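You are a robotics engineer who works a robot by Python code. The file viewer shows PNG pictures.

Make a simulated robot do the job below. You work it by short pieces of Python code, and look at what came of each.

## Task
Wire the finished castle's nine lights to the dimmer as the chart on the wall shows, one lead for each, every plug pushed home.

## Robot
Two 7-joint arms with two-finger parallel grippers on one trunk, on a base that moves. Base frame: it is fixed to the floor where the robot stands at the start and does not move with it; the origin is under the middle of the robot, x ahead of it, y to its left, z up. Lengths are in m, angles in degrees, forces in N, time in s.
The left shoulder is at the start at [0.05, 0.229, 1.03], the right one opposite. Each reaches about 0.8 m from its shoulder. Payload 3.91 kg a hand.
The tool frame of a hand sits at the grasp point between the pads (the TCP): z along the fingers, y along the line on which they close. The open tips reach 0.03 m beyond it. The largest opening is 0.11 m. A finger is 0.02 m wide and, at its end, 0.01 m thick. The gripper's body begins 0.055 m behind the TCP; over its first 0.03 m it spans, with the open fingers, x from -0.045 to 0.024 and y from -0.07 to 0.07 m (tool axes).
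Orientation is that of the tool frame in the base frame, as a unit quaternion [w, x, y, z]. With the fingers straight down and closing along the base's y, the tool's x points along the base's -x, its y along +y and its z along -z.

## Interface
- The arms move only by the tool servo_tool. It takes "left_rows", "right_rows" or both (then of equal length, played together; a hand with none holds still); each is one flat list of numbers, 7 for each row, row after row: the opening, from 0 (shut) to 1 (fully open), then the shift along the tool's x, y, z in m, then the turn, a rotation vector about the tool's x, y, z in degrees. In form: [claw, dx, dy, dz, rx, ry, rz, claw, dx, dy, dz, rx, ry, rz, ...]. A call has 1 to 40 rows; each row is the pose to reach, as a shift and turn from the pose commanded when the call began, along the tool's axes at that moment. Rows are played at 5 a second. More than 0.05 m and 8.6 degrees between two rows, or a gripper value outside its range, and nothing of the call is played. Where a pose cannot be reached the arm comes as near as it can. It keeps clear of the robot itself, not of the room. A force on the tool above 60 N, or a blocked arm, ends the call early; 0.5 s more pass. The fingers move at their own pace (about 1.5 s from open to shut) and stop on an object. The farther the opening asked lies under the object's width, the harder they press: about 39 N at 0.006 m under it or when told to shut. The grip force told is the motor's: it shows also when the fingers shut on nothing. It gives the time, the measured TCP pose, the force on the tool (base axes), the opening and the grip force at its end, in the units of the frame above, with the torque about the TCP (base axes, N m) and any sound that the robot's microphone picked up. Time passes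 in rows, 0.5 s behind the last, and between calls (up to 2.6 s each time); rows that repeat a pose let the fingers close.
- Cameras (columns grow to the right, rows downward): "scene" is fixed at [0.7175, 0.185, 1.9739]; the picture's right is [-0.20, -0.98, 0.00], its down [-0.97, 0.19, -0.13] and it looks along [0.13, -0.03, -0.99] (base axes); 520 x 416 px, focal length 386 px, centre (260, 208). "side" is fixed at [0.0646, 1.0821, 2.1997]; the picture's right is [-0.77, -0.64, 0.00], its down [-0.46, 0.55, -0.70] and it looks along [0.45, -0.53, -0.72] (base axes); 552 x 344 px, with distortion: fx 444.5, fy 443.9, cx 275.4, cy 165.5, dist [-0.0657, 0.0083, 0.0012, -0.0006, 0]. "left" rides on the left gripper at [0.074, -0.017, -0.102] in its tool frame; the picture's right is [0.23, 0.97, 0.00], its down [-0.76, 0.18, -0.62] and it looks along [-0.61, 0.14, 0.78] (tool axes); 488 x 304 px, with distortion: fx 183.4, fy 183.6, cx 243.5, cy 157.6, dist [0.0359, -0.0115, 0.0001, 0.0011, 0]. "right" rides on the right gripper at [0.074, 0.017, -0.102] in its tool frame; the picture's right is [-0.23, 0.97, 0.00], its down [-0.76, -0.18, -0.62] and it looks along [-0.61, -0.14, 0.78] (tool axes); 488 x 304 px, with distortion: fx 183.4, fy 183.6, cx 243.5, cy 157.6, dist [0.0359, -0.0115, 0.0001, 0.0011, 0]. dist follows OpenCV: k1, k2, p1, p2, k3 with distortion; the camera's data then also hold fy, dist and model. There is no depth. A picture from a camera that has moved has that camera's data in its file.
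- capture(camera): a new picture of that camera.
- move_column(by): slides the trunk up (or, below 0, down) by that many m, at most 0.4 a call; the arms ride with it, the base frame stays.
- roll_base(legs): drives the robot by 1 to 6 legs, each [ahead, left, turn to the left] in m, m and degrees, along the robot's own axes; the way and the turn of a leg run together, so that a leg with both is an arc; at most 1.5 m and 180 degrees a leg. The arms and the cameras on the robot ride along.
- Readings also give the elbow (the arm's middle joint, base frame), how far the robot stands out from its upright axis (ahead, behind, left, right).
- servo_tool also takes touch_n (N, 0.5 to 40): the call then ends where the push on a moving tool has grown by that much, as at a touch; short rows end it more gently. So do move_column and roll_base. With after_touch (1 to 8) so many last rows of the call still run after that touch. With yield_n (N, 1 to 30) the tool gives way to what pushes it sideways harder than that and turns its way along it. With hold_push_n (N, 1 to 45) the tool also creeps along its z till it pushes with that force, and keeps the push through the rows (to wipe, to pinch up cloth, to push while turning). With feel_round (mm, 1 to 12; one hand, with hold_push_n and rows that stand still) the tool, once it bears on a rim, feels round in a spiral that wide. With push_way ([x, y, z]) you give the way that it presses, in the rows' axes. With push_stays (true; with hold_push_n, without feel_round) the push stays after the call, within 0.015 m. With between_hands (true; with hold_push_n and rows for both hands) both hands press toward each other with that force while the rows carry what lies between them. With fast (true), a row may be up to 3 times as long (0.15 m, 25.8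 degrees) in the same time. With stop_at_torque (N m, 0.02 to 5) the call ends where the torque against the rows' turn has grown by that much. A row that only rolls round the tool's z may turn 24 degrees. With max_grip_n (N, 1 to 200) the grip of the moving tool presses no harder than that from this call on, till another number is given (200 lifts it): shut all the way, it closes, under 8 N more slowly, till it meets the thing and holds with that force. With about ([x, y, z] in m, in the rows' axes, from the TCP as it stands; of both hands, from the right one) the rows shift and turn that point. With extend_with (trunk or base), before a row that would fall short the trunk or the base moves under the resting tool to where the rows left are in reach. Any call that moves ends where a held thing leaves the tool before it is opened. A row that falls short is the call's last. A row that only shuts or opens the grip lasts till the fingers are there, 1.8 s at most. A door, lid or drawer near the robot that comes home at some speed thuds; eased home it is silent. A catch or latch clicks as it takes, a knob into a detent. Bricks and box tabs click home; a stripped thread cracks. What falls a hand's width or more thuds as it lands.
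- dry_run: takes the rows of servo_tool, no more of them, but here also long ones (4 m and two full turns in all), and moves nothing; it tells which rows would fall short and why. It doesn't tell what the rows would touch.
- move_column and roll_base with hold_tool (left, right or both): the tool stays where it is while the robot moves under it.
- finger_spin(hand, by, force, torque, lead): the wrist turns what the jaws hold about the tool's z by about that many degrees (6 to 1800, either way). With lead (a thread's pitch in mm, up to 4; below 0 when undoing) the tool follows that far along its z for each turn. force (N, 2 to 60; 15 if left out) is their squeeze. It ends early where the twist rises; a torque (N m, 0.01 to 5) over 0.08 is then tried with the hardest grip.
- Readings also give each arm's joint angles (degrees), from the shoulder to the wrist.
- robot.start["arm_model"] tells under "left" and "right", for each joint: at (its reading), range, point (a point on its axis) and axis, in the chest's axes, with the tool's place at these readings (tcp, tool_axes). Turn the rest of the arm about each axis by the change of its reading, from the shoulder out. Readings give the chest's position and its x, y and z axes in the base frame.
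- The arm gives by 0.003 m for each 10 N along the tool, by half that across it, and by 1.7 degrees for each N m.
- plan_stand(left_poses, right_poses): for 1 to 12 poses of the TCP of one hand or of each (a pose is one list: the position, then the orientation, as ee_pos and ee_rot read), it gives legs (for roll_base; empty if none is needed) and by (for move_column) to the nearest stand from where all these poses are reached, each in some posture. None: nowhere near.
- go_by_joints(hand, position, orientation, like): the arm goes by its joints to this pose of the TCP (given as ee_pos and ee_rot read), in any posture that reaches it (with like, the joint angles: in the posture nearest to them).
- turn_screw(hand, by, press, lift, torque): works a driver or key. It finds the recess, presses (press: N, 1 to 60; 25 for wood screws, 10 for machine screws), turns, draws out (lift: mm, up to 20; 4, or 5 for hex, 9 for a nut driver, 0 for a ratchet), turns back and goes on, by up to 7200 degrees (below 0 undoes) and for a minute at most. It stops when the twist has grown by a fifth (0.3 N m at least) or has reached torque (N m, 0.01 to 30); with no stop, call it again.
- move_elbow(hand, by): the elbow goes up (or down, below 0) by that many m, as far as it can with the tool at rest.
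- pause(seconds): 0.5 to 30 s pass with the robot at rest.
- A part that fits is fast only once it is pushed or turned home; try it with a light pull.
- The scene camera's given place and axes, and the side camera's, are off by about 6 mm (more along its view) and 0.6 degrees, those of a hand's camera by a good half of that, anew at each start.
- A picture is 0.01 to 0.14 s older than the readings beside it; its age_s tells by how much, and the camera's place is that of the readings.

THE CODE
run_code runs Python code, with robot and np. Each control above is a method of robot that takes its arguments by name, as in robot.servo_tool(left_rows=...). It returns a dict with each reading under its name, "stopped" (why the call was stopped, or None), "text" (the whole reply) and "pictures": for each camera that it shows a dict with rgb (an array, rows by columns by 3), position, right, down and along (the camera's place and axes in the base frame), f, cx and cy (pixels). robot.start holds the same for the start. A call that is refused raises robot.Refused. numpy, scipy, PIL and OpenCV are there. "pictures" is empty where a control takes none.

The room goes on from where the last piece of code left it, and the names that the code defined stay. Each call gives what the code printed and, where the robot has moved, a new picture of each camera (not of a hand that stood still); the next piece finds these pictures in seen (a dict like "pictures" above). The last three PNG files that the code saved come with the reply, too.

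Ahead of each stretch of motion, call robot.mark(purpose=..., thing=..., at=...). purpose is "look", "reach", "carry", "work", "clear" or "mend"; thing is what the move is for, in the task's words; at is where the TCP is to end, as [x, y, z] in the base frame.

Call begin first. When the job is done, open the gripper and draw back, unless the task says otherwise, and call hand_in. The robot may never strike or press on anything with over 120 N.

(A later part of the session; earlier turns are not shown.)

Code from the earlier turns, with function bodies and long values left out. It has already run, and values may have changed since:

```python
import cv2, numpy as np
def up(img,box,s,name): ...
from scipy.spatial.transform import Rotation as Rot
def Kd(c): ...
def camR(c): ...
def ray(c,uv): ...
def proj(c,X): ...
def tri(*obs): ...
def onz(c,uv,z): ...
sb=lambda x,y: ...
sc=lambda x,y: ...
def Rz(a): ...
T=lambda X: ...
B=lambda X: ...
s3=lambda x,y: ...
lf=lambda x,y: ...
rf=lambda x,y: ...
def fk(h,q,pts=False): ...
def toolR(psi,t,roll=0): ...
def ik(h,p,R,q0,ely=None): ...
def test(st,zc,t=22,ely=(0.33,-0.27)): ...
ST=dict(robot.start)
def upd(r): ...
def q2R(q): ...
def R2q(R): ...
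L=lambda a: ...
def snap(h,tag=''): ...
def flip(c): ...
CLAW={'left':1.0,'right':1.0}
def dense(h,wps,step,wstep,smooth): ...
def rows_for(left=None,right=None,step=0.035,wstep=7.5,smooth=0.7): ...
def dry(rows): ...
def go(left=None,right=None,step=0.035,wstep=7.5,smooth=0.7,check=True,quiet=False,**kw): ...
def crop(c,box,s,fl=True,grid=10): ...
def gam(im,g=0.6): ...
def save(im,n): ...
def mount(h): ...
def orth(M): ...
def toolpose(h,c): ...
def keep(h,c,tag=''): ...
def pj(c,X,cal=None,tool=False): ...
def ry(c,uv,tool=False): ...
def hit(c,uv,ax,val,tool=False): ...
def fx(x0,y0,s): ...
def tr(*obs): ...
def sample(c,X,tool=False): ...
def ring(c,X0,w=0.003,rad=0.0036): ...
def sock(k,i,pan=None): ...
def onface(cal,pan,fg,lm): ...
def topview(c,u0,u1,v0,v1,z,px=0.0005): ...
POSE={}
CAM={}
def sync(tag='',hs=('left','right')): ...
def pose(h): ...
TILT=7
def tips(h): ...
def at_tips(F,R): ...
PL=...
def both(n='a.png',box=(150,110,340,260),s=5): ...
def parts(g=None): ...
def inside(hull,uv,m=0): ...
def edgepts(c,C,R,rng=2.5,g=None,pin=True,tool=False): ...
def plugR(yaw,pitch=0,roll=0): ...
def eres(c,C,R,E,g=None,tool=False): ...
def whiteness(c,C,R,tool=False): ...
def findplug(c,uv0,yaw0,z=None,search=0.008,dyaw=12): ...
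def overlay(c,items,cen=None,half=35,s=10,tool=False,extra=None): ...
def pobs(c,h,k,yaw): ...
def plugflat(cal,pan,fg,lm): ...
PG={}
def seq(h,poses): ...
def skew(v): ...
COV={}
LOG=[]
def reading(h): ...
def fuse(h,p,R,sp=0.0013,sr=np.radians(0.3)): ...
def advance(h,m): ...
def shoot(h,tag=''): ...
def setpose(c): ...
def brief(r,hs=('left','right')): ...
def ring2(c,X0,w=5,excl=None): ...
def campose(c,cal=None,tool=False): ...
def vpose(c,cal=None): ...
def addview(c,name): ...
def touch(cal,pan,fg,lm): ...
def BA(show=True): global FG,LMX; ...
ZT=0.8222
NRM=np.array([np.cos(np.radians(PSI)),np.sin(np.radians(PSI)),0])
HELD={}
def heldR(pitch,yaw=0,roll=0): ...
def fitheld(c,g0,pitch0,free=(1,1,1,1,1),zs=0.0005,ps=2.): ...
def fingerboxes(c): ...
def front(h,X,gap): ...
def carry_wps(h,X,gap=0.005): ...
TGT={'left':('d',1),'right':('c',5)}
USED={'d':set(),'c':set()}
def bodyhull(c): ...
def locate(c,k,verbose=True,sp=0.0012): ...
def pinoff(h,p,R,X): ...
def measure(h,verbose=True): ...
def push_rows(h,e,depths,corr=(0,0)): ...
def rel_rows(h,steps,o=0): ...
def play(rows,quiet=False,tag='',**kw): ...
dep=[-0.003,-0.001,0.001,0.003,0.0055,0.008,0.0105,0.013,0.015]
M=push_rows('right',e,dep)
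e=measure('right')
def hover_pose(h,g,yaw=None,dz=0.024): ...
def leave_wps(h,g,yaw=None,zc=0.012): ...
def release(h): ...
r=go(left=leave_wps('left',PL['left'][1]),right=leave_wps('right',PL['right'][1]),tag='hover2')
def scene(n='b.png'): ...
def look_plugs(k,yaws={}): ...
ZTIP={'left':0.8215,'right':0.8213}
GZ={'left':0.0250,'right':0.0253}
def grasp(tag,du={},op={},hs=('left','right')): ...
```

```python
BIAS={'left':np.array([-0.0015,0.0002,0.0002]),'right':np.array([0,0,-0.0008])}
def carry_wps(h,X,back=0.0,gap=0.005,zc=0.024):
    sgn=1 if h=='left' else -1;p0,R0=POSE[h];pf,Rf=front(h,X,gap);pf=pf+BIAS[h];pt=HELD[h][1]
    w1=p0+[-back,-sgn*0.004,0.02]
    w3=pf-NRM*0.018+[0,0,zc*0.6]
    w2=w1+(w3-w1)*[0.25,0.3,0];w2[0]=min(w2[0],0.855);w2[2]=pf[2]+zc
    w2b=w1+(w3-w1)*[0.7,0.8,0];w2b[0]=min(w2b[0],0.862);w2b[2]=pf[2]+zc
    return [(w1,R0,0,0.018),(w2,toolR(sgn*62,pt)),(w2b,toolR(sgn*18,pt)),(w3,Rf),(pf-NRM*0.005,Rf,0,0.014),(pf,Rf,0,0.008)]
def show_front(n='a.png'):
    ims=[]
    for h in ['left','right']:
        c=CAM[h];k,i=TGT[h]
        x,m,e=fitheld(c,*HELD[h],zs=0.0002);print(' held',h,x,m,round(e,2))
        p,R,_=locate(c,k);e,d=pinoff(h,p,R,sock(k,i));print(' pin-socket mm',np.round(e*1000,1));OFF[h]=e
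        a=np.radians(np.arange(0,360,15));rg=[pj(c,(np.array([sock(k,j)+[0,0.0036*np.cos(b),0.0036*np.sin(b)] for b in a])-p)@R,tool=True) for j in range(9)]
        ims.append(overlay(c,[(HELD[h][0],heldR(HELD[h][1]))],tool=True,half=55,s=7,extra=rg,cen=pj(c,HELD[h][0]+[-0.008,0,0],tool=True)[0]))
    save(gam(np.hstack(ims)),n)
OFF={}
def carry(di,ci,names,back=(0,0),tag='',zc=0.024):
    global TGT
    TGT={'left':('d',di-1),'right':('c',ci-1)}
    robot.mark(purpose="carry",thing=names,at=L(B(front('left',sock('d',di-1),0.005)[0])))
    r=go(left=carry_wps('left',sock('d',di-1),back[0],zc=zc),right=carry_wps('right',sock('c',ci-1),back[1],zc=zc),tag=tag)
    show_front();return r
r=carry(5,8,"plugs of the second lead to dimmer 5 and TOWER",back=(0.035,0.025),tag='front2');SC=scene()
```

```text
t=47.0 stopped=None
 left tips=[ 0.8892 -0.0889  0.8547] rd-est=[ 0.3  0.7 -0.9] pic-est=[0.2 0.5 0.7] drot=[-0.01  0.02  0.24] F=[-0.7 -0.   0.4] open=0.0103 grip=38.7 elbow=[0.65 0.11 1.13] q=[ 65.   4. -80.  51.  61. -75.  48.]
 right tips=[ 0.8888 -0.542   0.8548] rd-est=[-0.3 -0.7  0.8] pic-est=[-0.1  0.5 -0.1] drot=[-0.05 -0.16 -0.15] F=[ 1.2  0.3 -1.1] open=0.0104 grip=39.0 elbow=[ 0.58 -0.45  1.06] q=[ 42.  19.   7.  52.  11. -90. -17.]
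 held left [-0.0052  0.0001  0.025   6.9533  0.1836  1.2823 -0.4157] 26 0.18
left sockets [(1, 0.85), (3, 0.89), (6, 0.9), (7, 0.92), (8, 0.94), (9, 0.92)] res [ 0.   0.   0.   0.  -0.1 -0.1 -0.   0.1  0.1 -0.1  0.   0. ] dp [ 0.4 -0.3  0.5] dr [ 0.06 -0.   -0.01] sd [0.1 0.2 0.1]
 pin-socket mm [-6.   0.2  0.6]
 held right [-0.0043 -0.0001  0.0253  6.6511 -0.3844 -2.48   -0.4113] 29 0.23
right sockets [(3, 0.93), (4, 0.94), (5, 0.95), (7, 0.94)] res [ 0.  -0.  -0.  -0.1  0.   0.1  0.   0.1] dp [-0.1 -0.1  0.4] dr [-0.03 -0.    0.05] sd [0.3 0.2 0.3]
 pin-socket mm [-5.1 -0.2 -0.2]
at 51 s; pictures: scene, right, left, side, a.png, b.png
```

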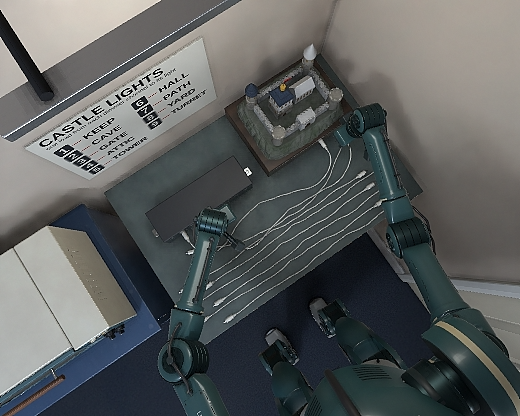

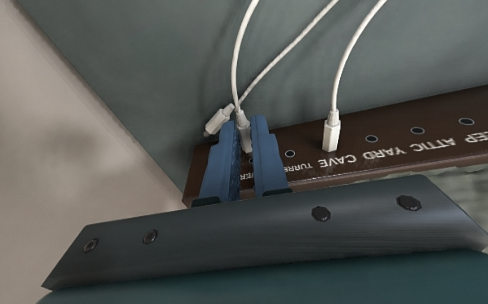

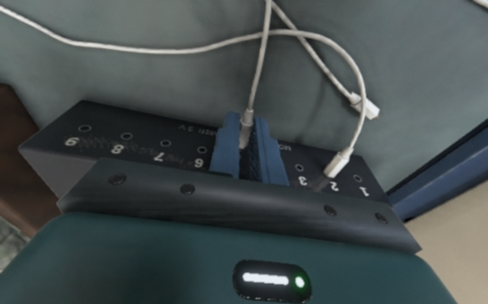

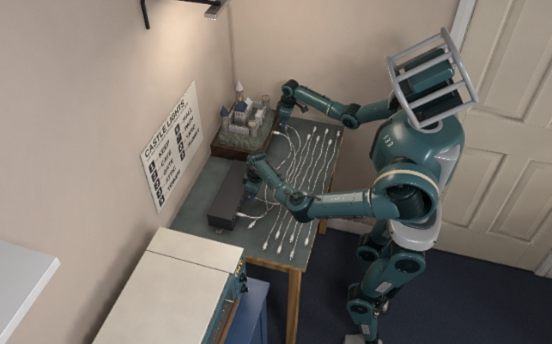

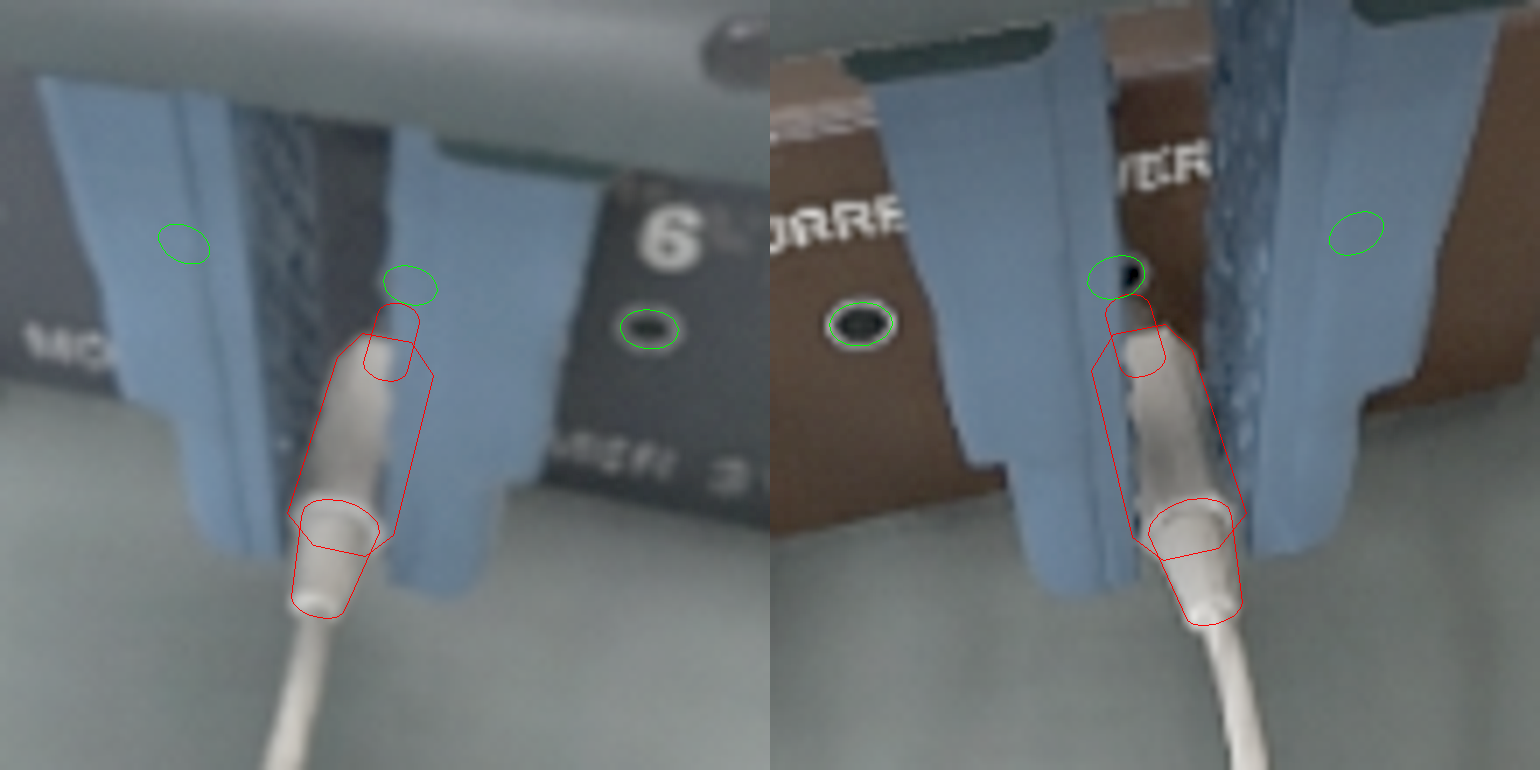

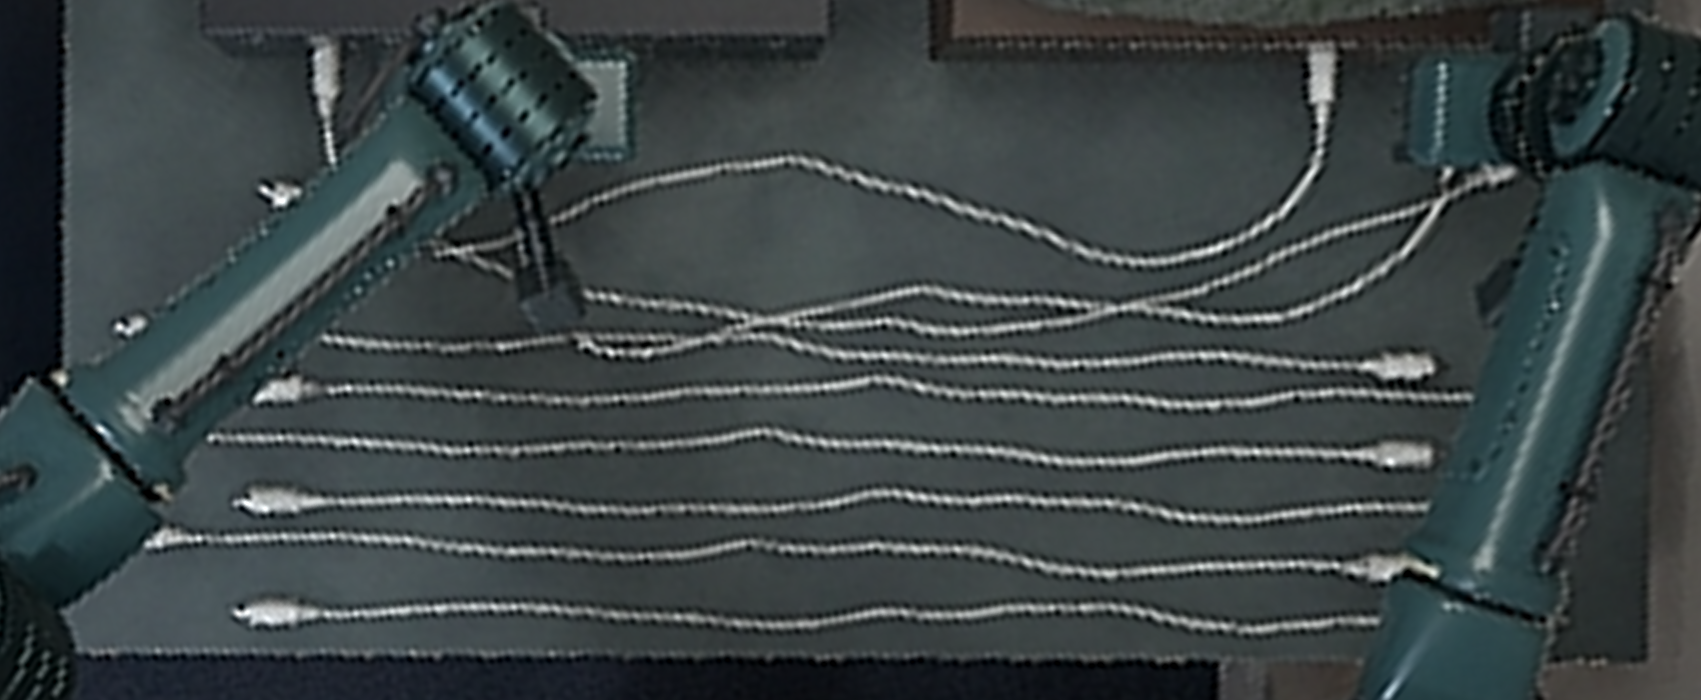

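```python
CORR={'left':(0,0.0004),'right':(0,0.0002)}
def insert(h,name,tag=''):
    k,i=TGT[h];e=measure(h,False) if h not in OFF else OFF.pop(h)
    assert abs(e[1])<0.003 and abs(e[2])<0.003 and -0.009<e[0]<-0.001,e
    robot.mark(purpose="work",thing="plug into "+name,at=L(B(front(h,sock(k,i),-0.009)[0])))
    dep=[-0.0025,0.0,0.0025,0.0055,0.0085,0.0115,0.014,0.0155]
    M=push_rows(h,e,dep,CORR[h])
    r=play({h:M},tag=tag,touch_n=21);e=measure(h,False);print('  depth/offset mm',np.round(e*1000,1),'n',len(CAM[h]['sobs']))
    ok='snap' in str(r.get('heard',''))
    if ok:USED[k].add(i)
    return ok,r
def letgo(h,name,tag=''):
    F=-T(ST[h+'_ft_force'])[0];b=float(np.clip(F*0.00041,0,0.008))
    M=rel_rows(h,[[-b*0.55,0,0],[-b,0,0],[-b,0,0]]);M[2,0]=0.018/0.11
    robot.mark(purpose="clear",thing="plug in "+name,at=L(B(POSE[h][0]-NRM*b)))
    return play({h:M},tag=tag)
def insert_both(nl,nr):
    ok,r=insert('left',nl)
    if not ok:both(box=(190,100,300,220),s=8);return False
    letgo('left',nl);OFF.clear()
    ok,r=insert('right',nr)
    if not ok:both(box=(190,100,300,220),s=8);return False
    letgo('right',nr);return True
print(insert_both('dimmer 5','TOWER'))
save(np.vstack([crop(CAM[h],(40,120,448,304),4) for h in['left','right']]),'a.png')
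```

```text
t=53.8 stopped=None
 left tips=[ 0.9107 -0.0892  0.8545] rd-est=[ 1.7 -0.6 -0.3] pic-est=[ 1.1 -2.1 -0. ] drot=[ 0.33  0.63 -0.03] F=[-18.2   4.3   4.9] open=0.0103 grip=38.6 elbow=[0.65 0.09 1.14] q=[ 66.  -0. -79.  41.  62. -75.  42.]
 {'heard': 'snap'}
  depth/offset mm [ 8.9 -0.2  1. ] n 6
t=56.6 stopped=None
 left tips=[ 0.9032 -0.0891  0.8545] rd-est=[-0.1 -0.2 -0.7] pic-est=[0.2 1.3 0.7] drot=[-0.03 -0.15 -0.01] F=[ 0.1 -0.4 -0.2] open=0.0185 grip=0.2 elbow=[0.65 0.1  1.14] q=[ 65.   2. -80.  45.  61. -74.  45.]
t=60.1 stopped=None
 right tips=[ 0.9096 -0.5419  0.8549] rd-est=[-0.3 -0.9 -0.1] pic-est=[0.4 1.  0.3] drot=[-0.04  0.57 -0.07] F=[-14.5   1.5   5.5] open=0.0105 grip=38.6 elbow=[ 0.6  -0.45  1.08] q=[ 48.  19.   6.  42.  10. -87. -18.]
 {'heard': 'snap'}
  depth/offset mm [ 9.4 -0.   0.4] n 3
t=62.7 stopped=None
 right tips=[ 0.9037 -0.5416  0.8549] rd-est=[0.5 0.7 0.4] pic-est=[ 0.1  1.8 -1.4] drot=[-0.08 -0.03 -0.04] F=[-0.1  0.5 -0.8] open=0.0185 grip=0.1 elbow=[ 0.59 -0.45  1.08] q=[ 46.  19.   6.  45.  10. -87. -17.]
True
at 64 s; pictures: scene, right, left, side, a.png
```

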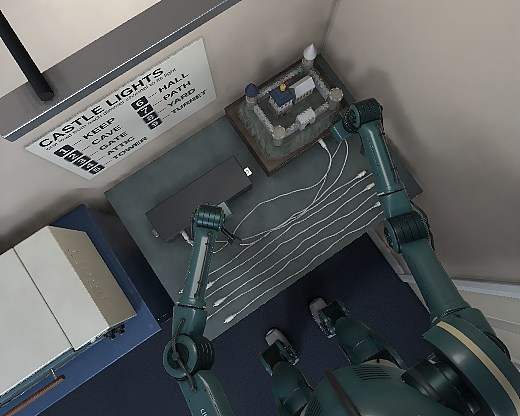

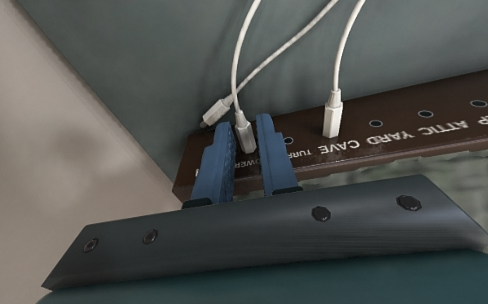

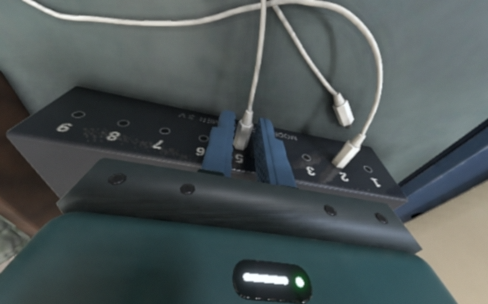

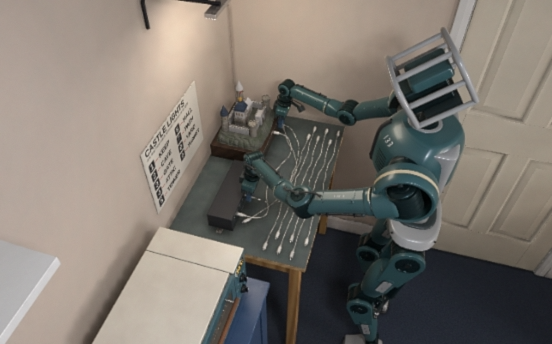

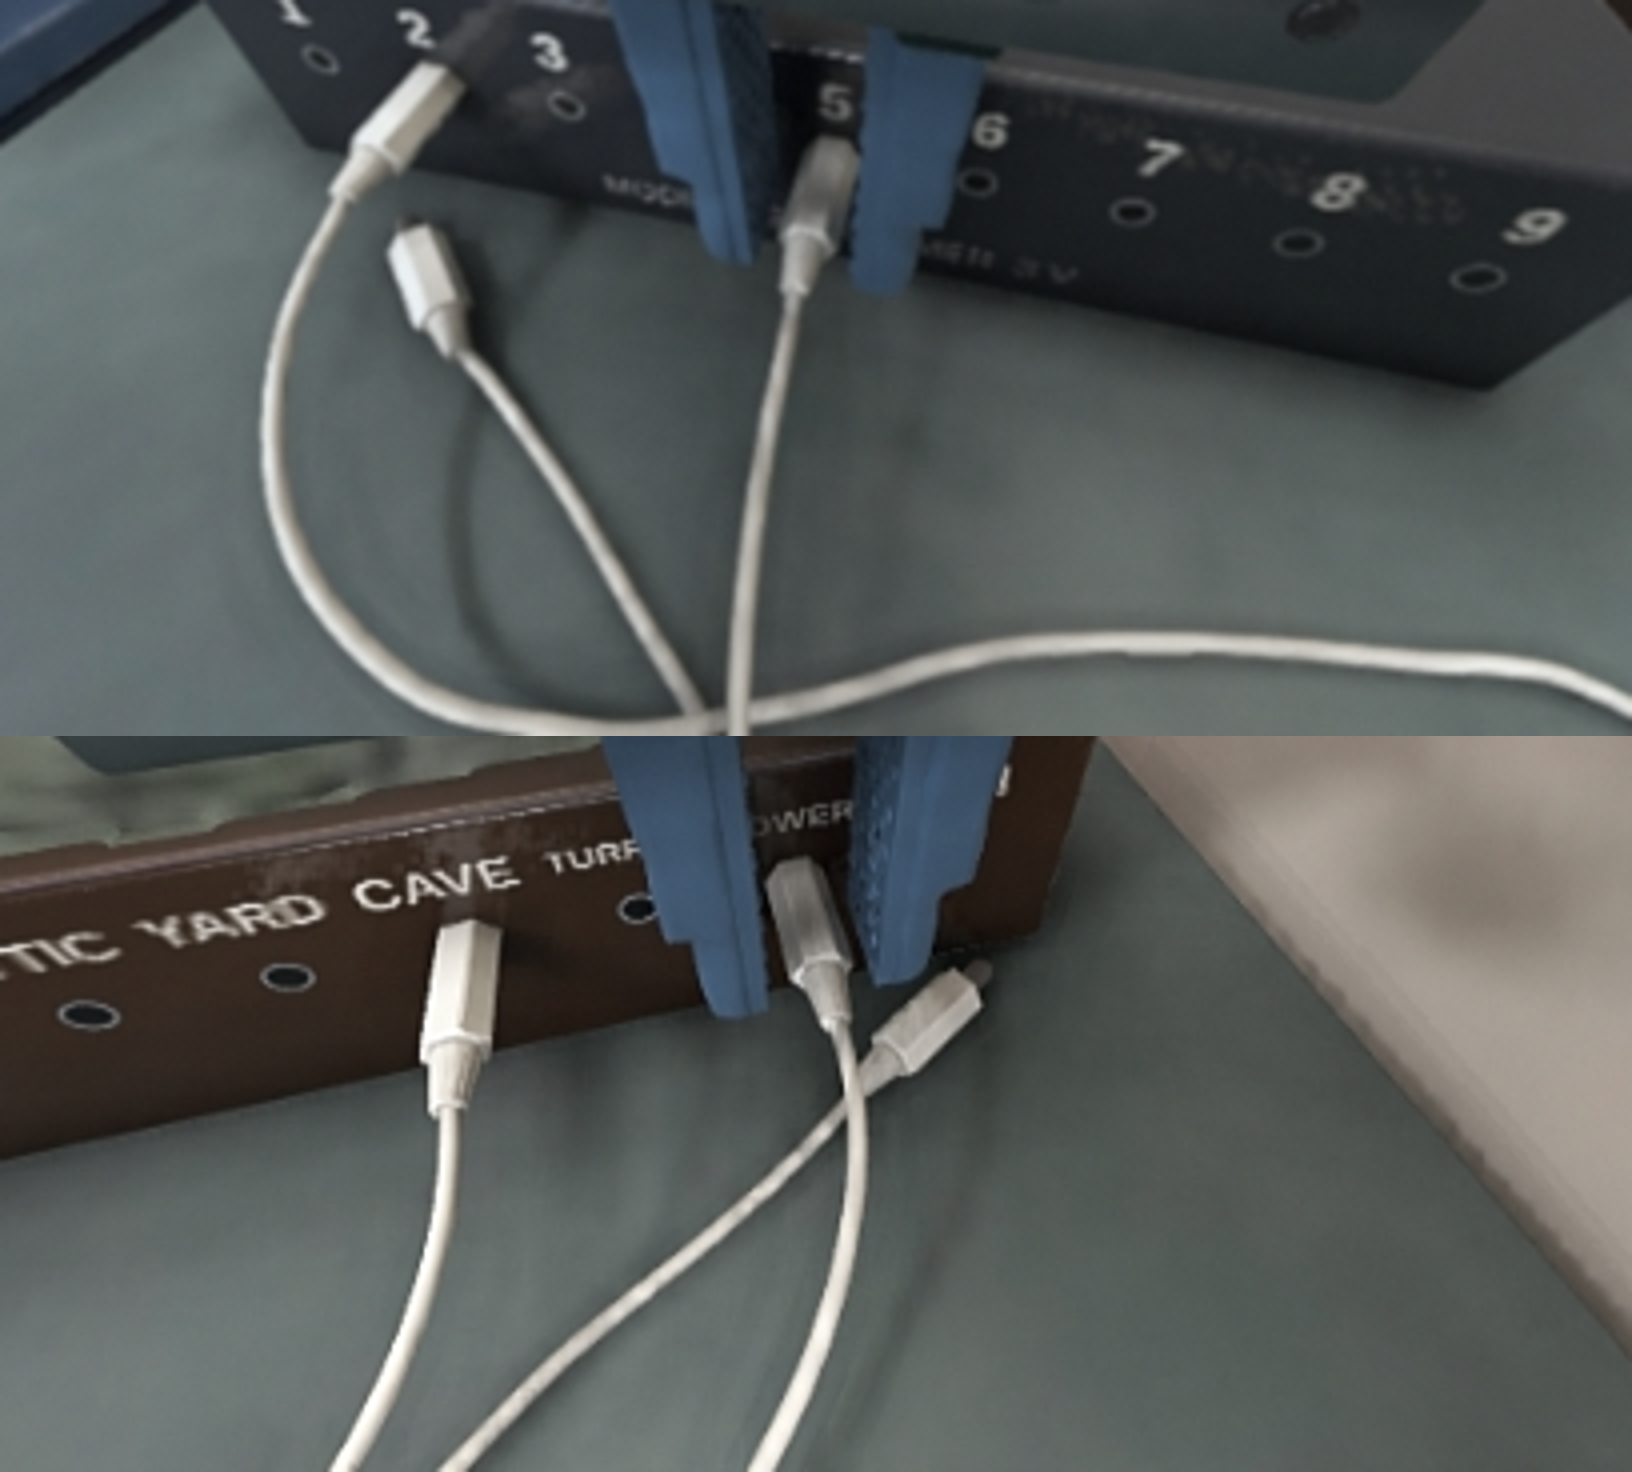

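```python
f_=fx(40,120,4)
gl=hit(CAM['left'],f_(428,278),2,ZT+.0052);gl2=hit(CAM['left'],f_(455,350),2,ZT+.0052)
gr=hit(CAM['right'],f_(928,1018-736),2,ZT+.0052);gr2=hit(CAM['right'],f_(862,1085-736),2,ZT+.0052)
ims=[]
for h,g,g2 in[('left',gl,gl2),('right',gr,gr2)]:
    y=np.arctan2(*(g-g2)[1::-1]);C,y,q=findplug(CAM[h],g,y);print(h,C,np.degrees(y),q);PG[h]=(C,y);ims.append(overlay(CAM[h],[(C,plugR(y))],half=50,s=7))
save(np.hstack(ims),'a.png');SC=scene()
c=robot.capture(camera='side')['pictures']['side'];up(c['rgb'],(200,110,350,270),7,'c.png')
```

```text
left [ 0.8897 -0.0011  0.8274] 48.72667565301646 (48, 0.36, np.float64(-0.4))
right [ 0.8998 -0.5663  0.8274] -60.46709698749327 (84, 0.25, np.float64(-0.09))
at 70 s; pictures: a.png, b.png, c.png
```

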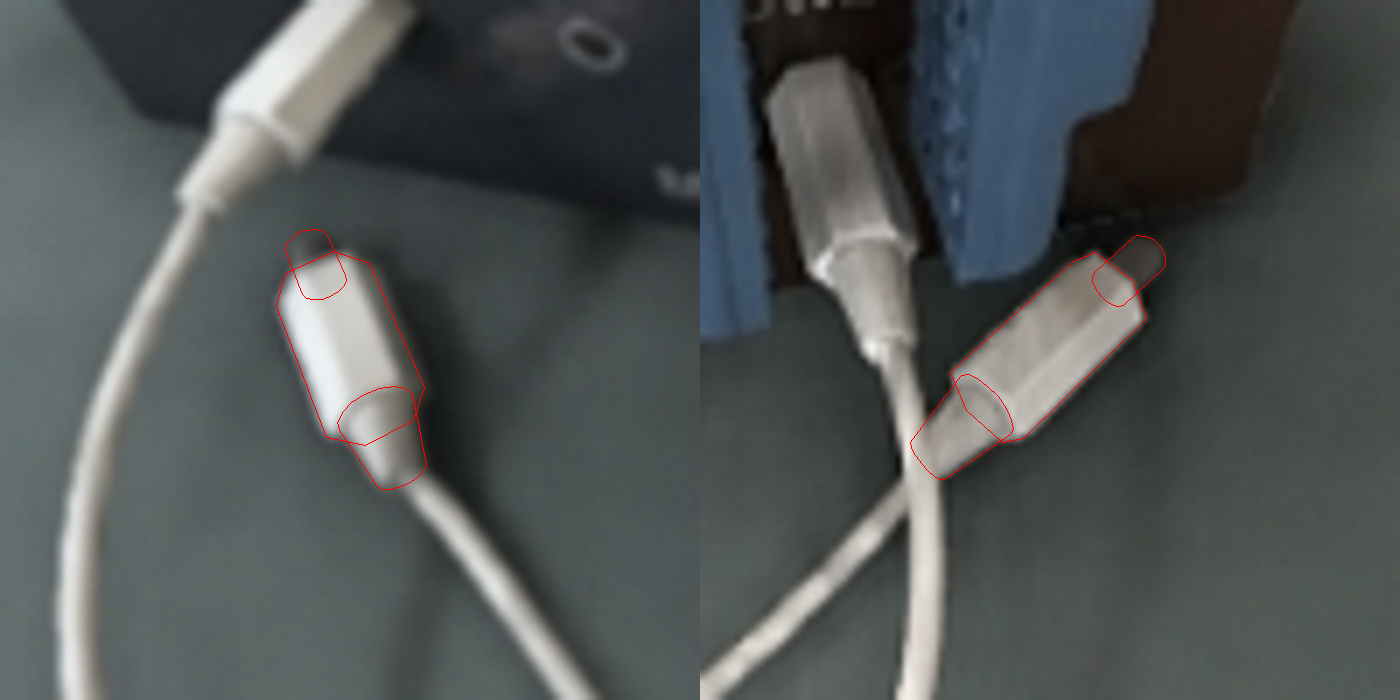

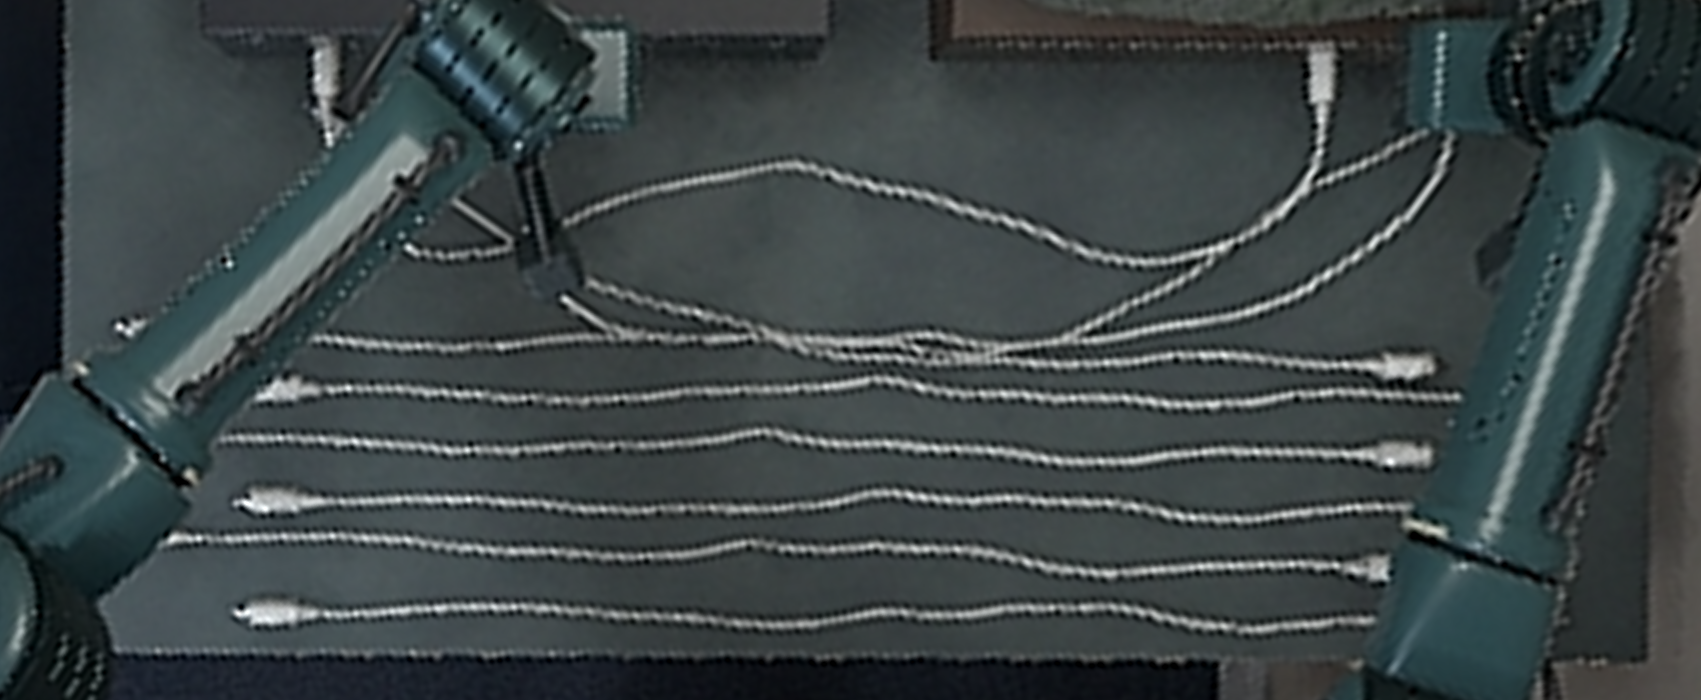

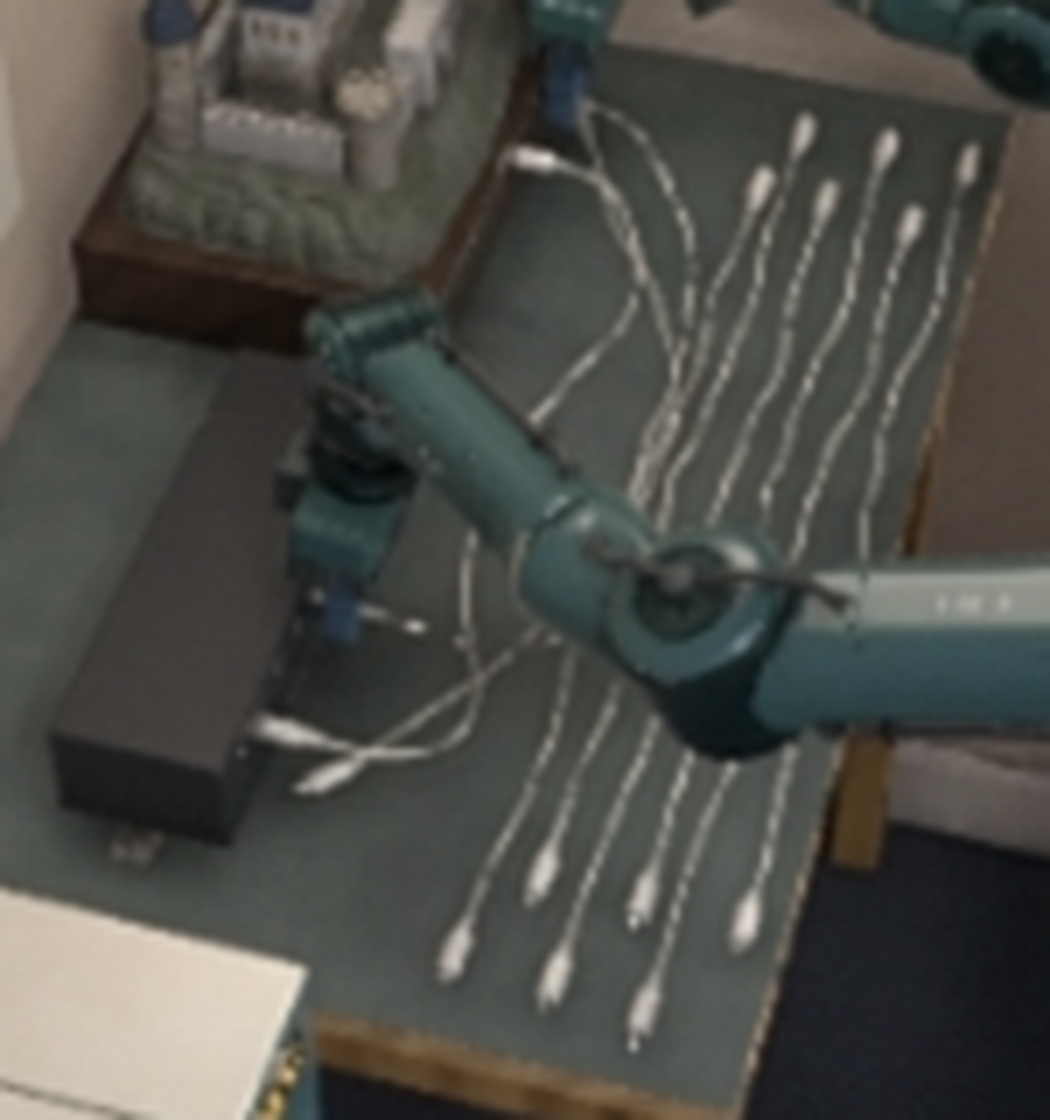

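```python
for h in['left','right']:
    c=shoot(h,'still');setpose(c);C,y,q=findplug(c,PG[h][0],PG[h][1],search=0.012);print(h,C,np.degrees(y),q);PG[h]=(C,y)
save(np.vstack([crop(CAM[h],(40,120,448,304),4) for h in['left','right']]),'a.png');SC=scene()
```

```text
left [0.8846 0.0017 0.8274] 49.94322618876737 (71, 0.36, np.float64(-0.01))
right [ 0.8998 -0.5663  0.8274] -60.50725597632442 (83, 0.23, np.float64(-0.08))
at 77 s; pictures: a.png, b.png
```

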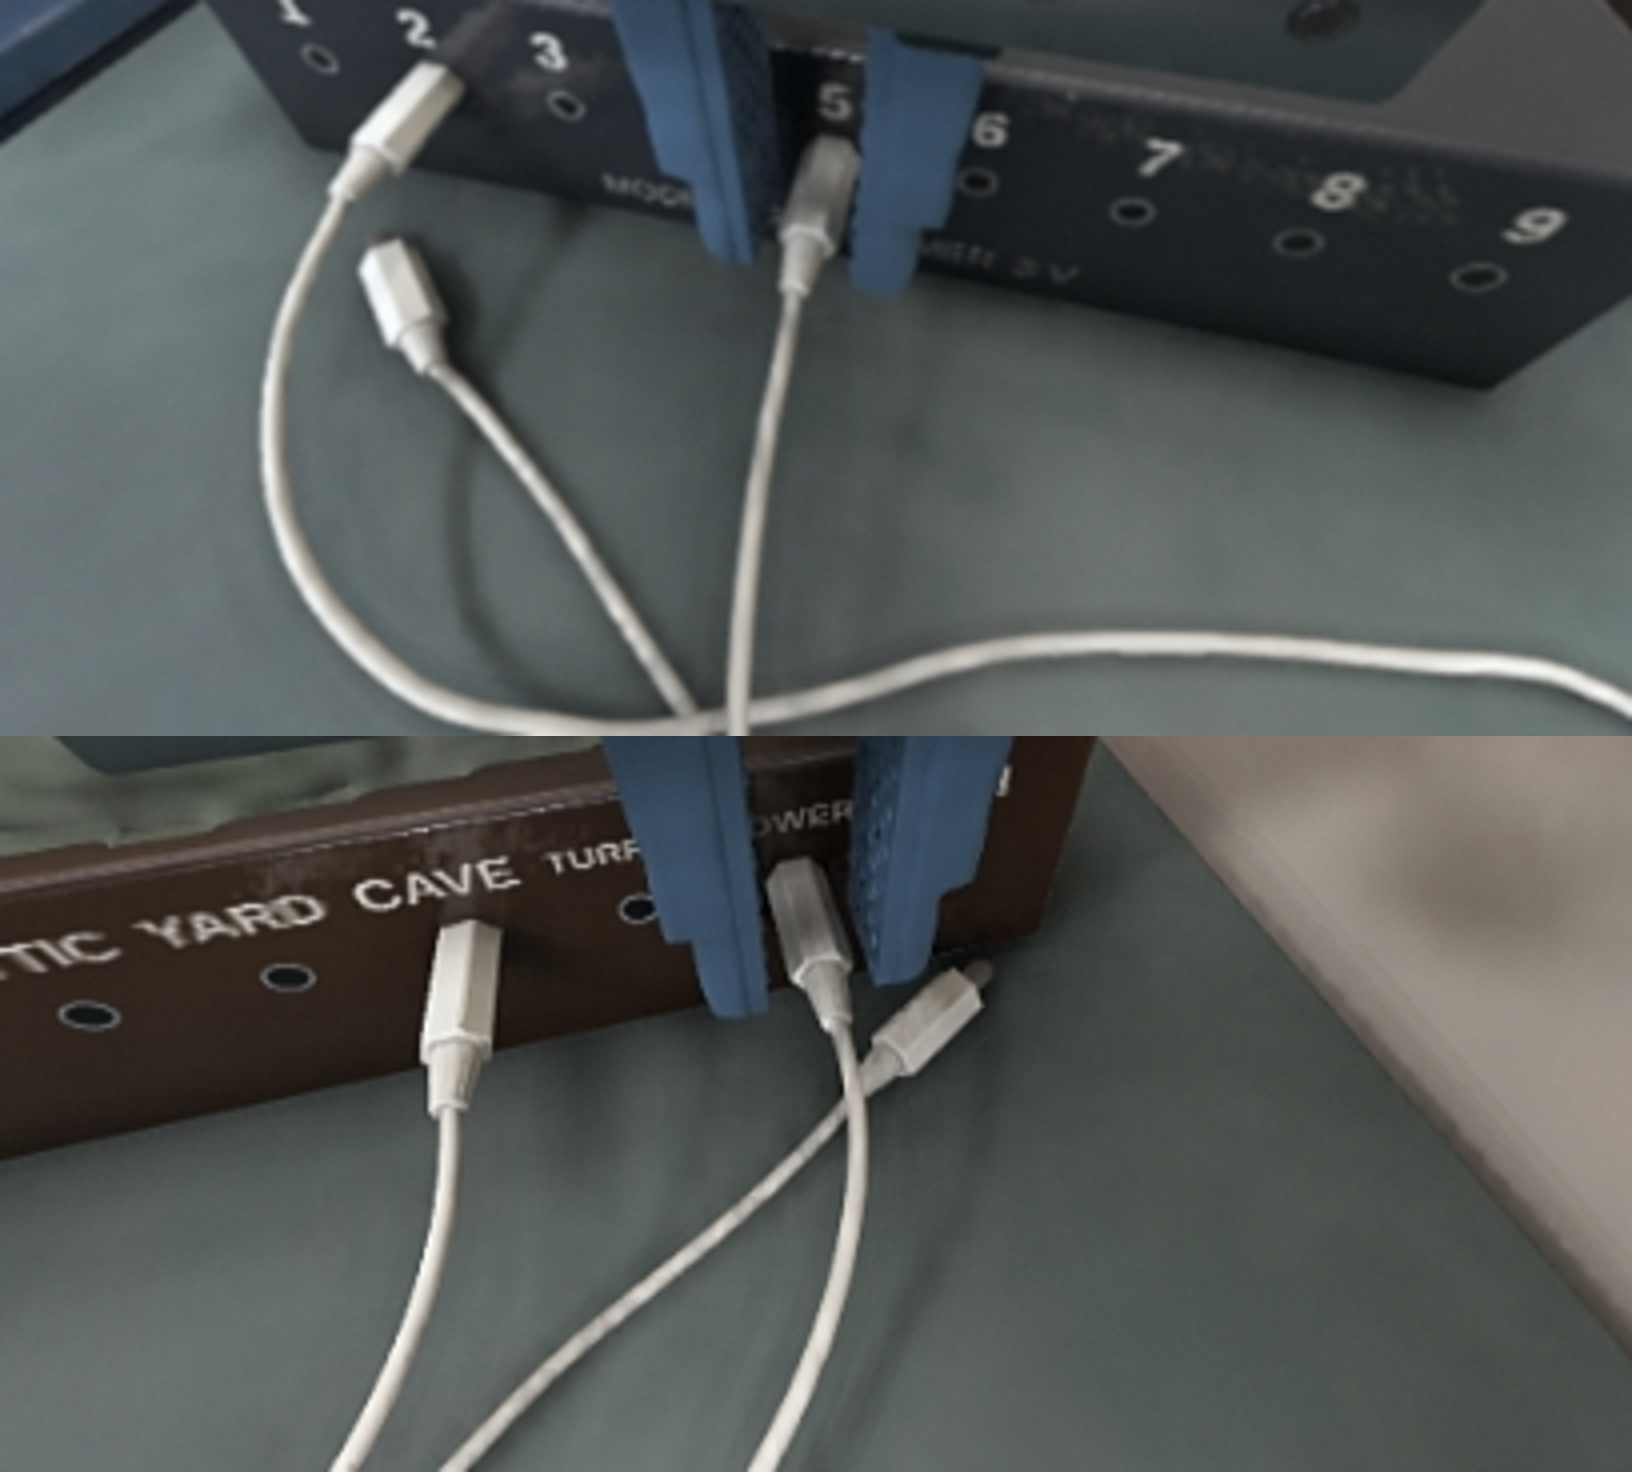

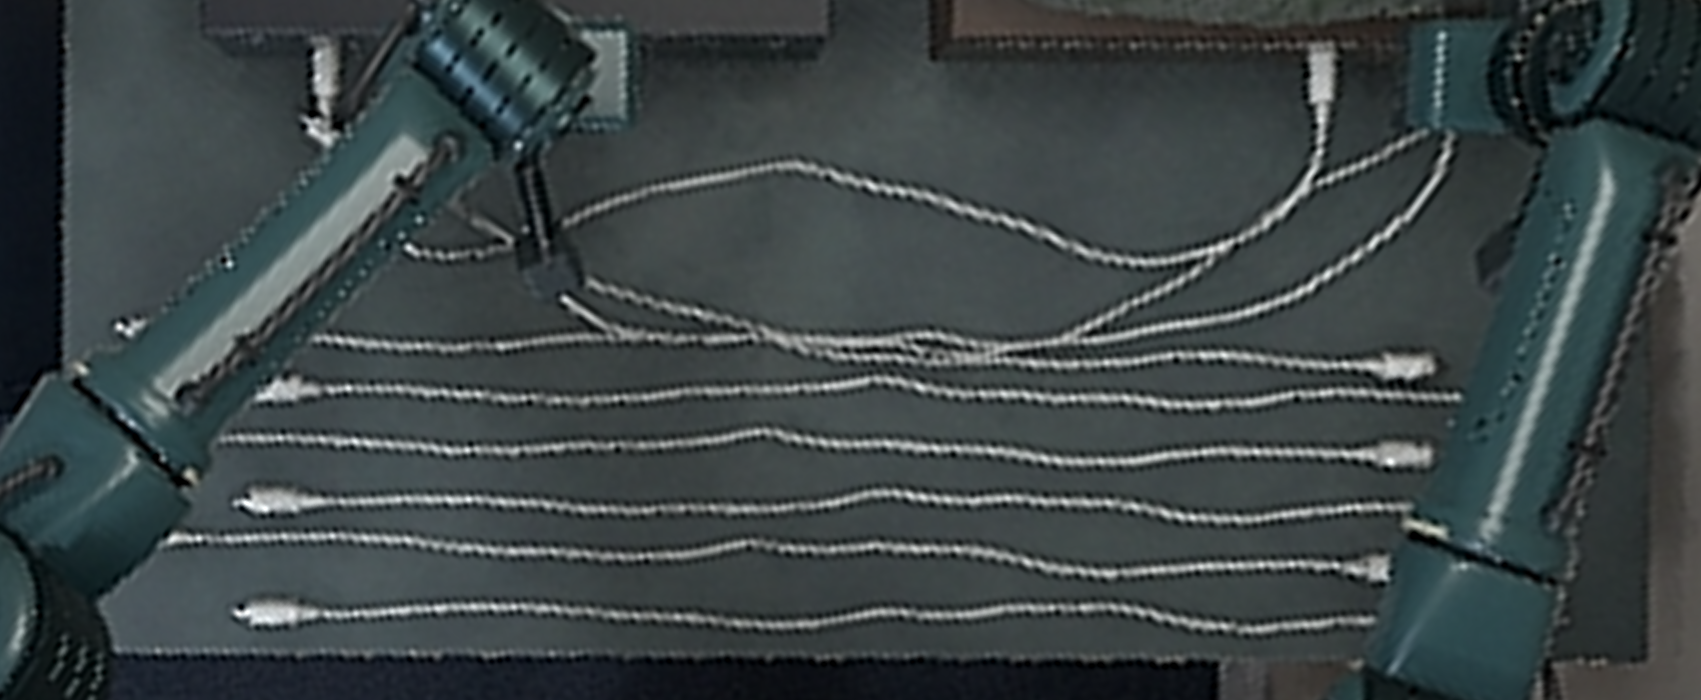

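```python
def gridview(c,u0,u1,v0,v1,z,px=0.00025,g=0.02):
    im=np.ascontiguousarray(topview(c,u0,u1,v0,v1,z,px))
    for u in np.arange(np.ceil(u0/g)*g,u1,g):
        y=int((u1-u)/px);cv2.line(im,(0,y),(im.shape[1],y),(0,150,150),1);cv2.putText(im,'%.2f'%u,(2,y-2),0,0.45,(255,255,0),1)
    for v in np.arange(np.ceil(v0/g)*g,v1,g):
        x=int((v1-v)/px);cv2.line(im,(x,0),(x,im.shape[0]),(0,150,150),1);cv2.putText(im,'%.2f'%v,(x+2,12),0,0.45,(255,255,0),1)
    return im
save(np.hstack([gridview(CAM['left'],0.78,0.93,-0.15,0.06,ZT+0.003),gridview(CAM['right'],0.78,0.93,-0.62,-0.41,ZT+0.003)]),'a.png')
save(np.hstack([gridview(SC,0.75,0.93,-0.15,0.06,ZT+0.003),gridview(SC,0.75,0.93,-0.62,-0.41,ZT+0.003)]),'b.png')
def trace(cA,ptsA,cB,ptsB):
    """3D points of a cable: rays of view A against the curve seen in view B"""
    out=[];ptsB=np.array(ptsB,float);dB=np.vstack([np.linspace(a,b,30) for a,b in zip(ptsB[:-1],ptsB[1:])])
    for uv in ptsA:
        zs=np.arange(0.822,0.87,0.0005);X=np.array([hit(cA,uv,2,z) for z in zs]);q=pj(cB,X)
        d=np.linalg.norm(q[:,None]-dB[None],axis=2).min(1);out.append(np.r_[X[d.argmin()],d.min()])
    return np.array(out)
tv=lambda c,x,y:pj(c,[0.95-y*.0005,0.17-x*.0005,ZT+0.004])[0]
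leg1L=trace(CAM['left'],[f_(*a) for a in[(335,215),(285,315),(268,420),(285,540),(350,650),(470,718),(620,728),(800,710),(950,665),(1100,640)]],SC,[tv(SC,*a) for a in[(325,110),(335,165),(355,210),(400,245),(450,257),(510,243),(570,220),(650,188),(790,163)]])
leg1R=trace(CAM['right'],[f_(a,b-736) for a,b in[(447,1120),(445,1200),(425,1300),(385,1400),(345,1465)]],SC,[tv(SC,*a) for a in[(1321,100),(1321,150),(1308,190),(1270,225),(1220,250),(1150,263),(1100,255)]])
leg2R=trace(CAM['right'],[f_(a,b-736) for a,b in[(845,1050),(858,1150),(850,1260),(815,1370),(765,1465)]],SC,[tv(SC,*a) for a in[(1450,110),(1450,145),(1440,175),(1410,218),(1350,265),(1290,303),(1200,325)]])
print(leg1L,leg1R,leg2R,sep='\n')
```

```text
[[ 0.8831  0.0024  0.859   0.0398]
 [ 0.8638 -0.0007  0.8555  0.0789]
 [ 0.8485 -0.0072  0.85    0.064 ]
 [ 0.834  -0.0211  0.8475  0.017 ]
 [ 0.8241 -0.0393  0.8465  0.0419]
 [ 0.8206 -0.064   0.8585  0.0237]
 [ 0.8256 -0.0758  0.8235  0.3216]
 [ 0.8341 -0.1033  0.822   0.5592]
 [ 0.8425 -0.1246  0.8385  0.0417]
 [ 0.855  -0.1522  0.822   0.1129]]
[[ 0.884  -0.4796  0.8605  0.0564]
 [ 0.8727 -0.4799  0.8585  0.0646]
 [ 0.8612 -0.4776  0.8555  0.0571]
 [ 0.851  -0.4741  0.855   0.1058]
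 [ 0.8461 -0.4693  0.8525  0.055 ]]
[[ 0.8795 -0.5418  0.861   0.0097]
 [ 0.8644 -0.5397  0.8585  0.0285]
 [ 0.8521 -0.5351  0.8525  0.0339]
 [ 0.8411 -0.5272  0.852   0.1211]
 [ 0.8334 -0.5191  0.853   0.1111]]
at 77 s; pictures: a.png, b.png
```

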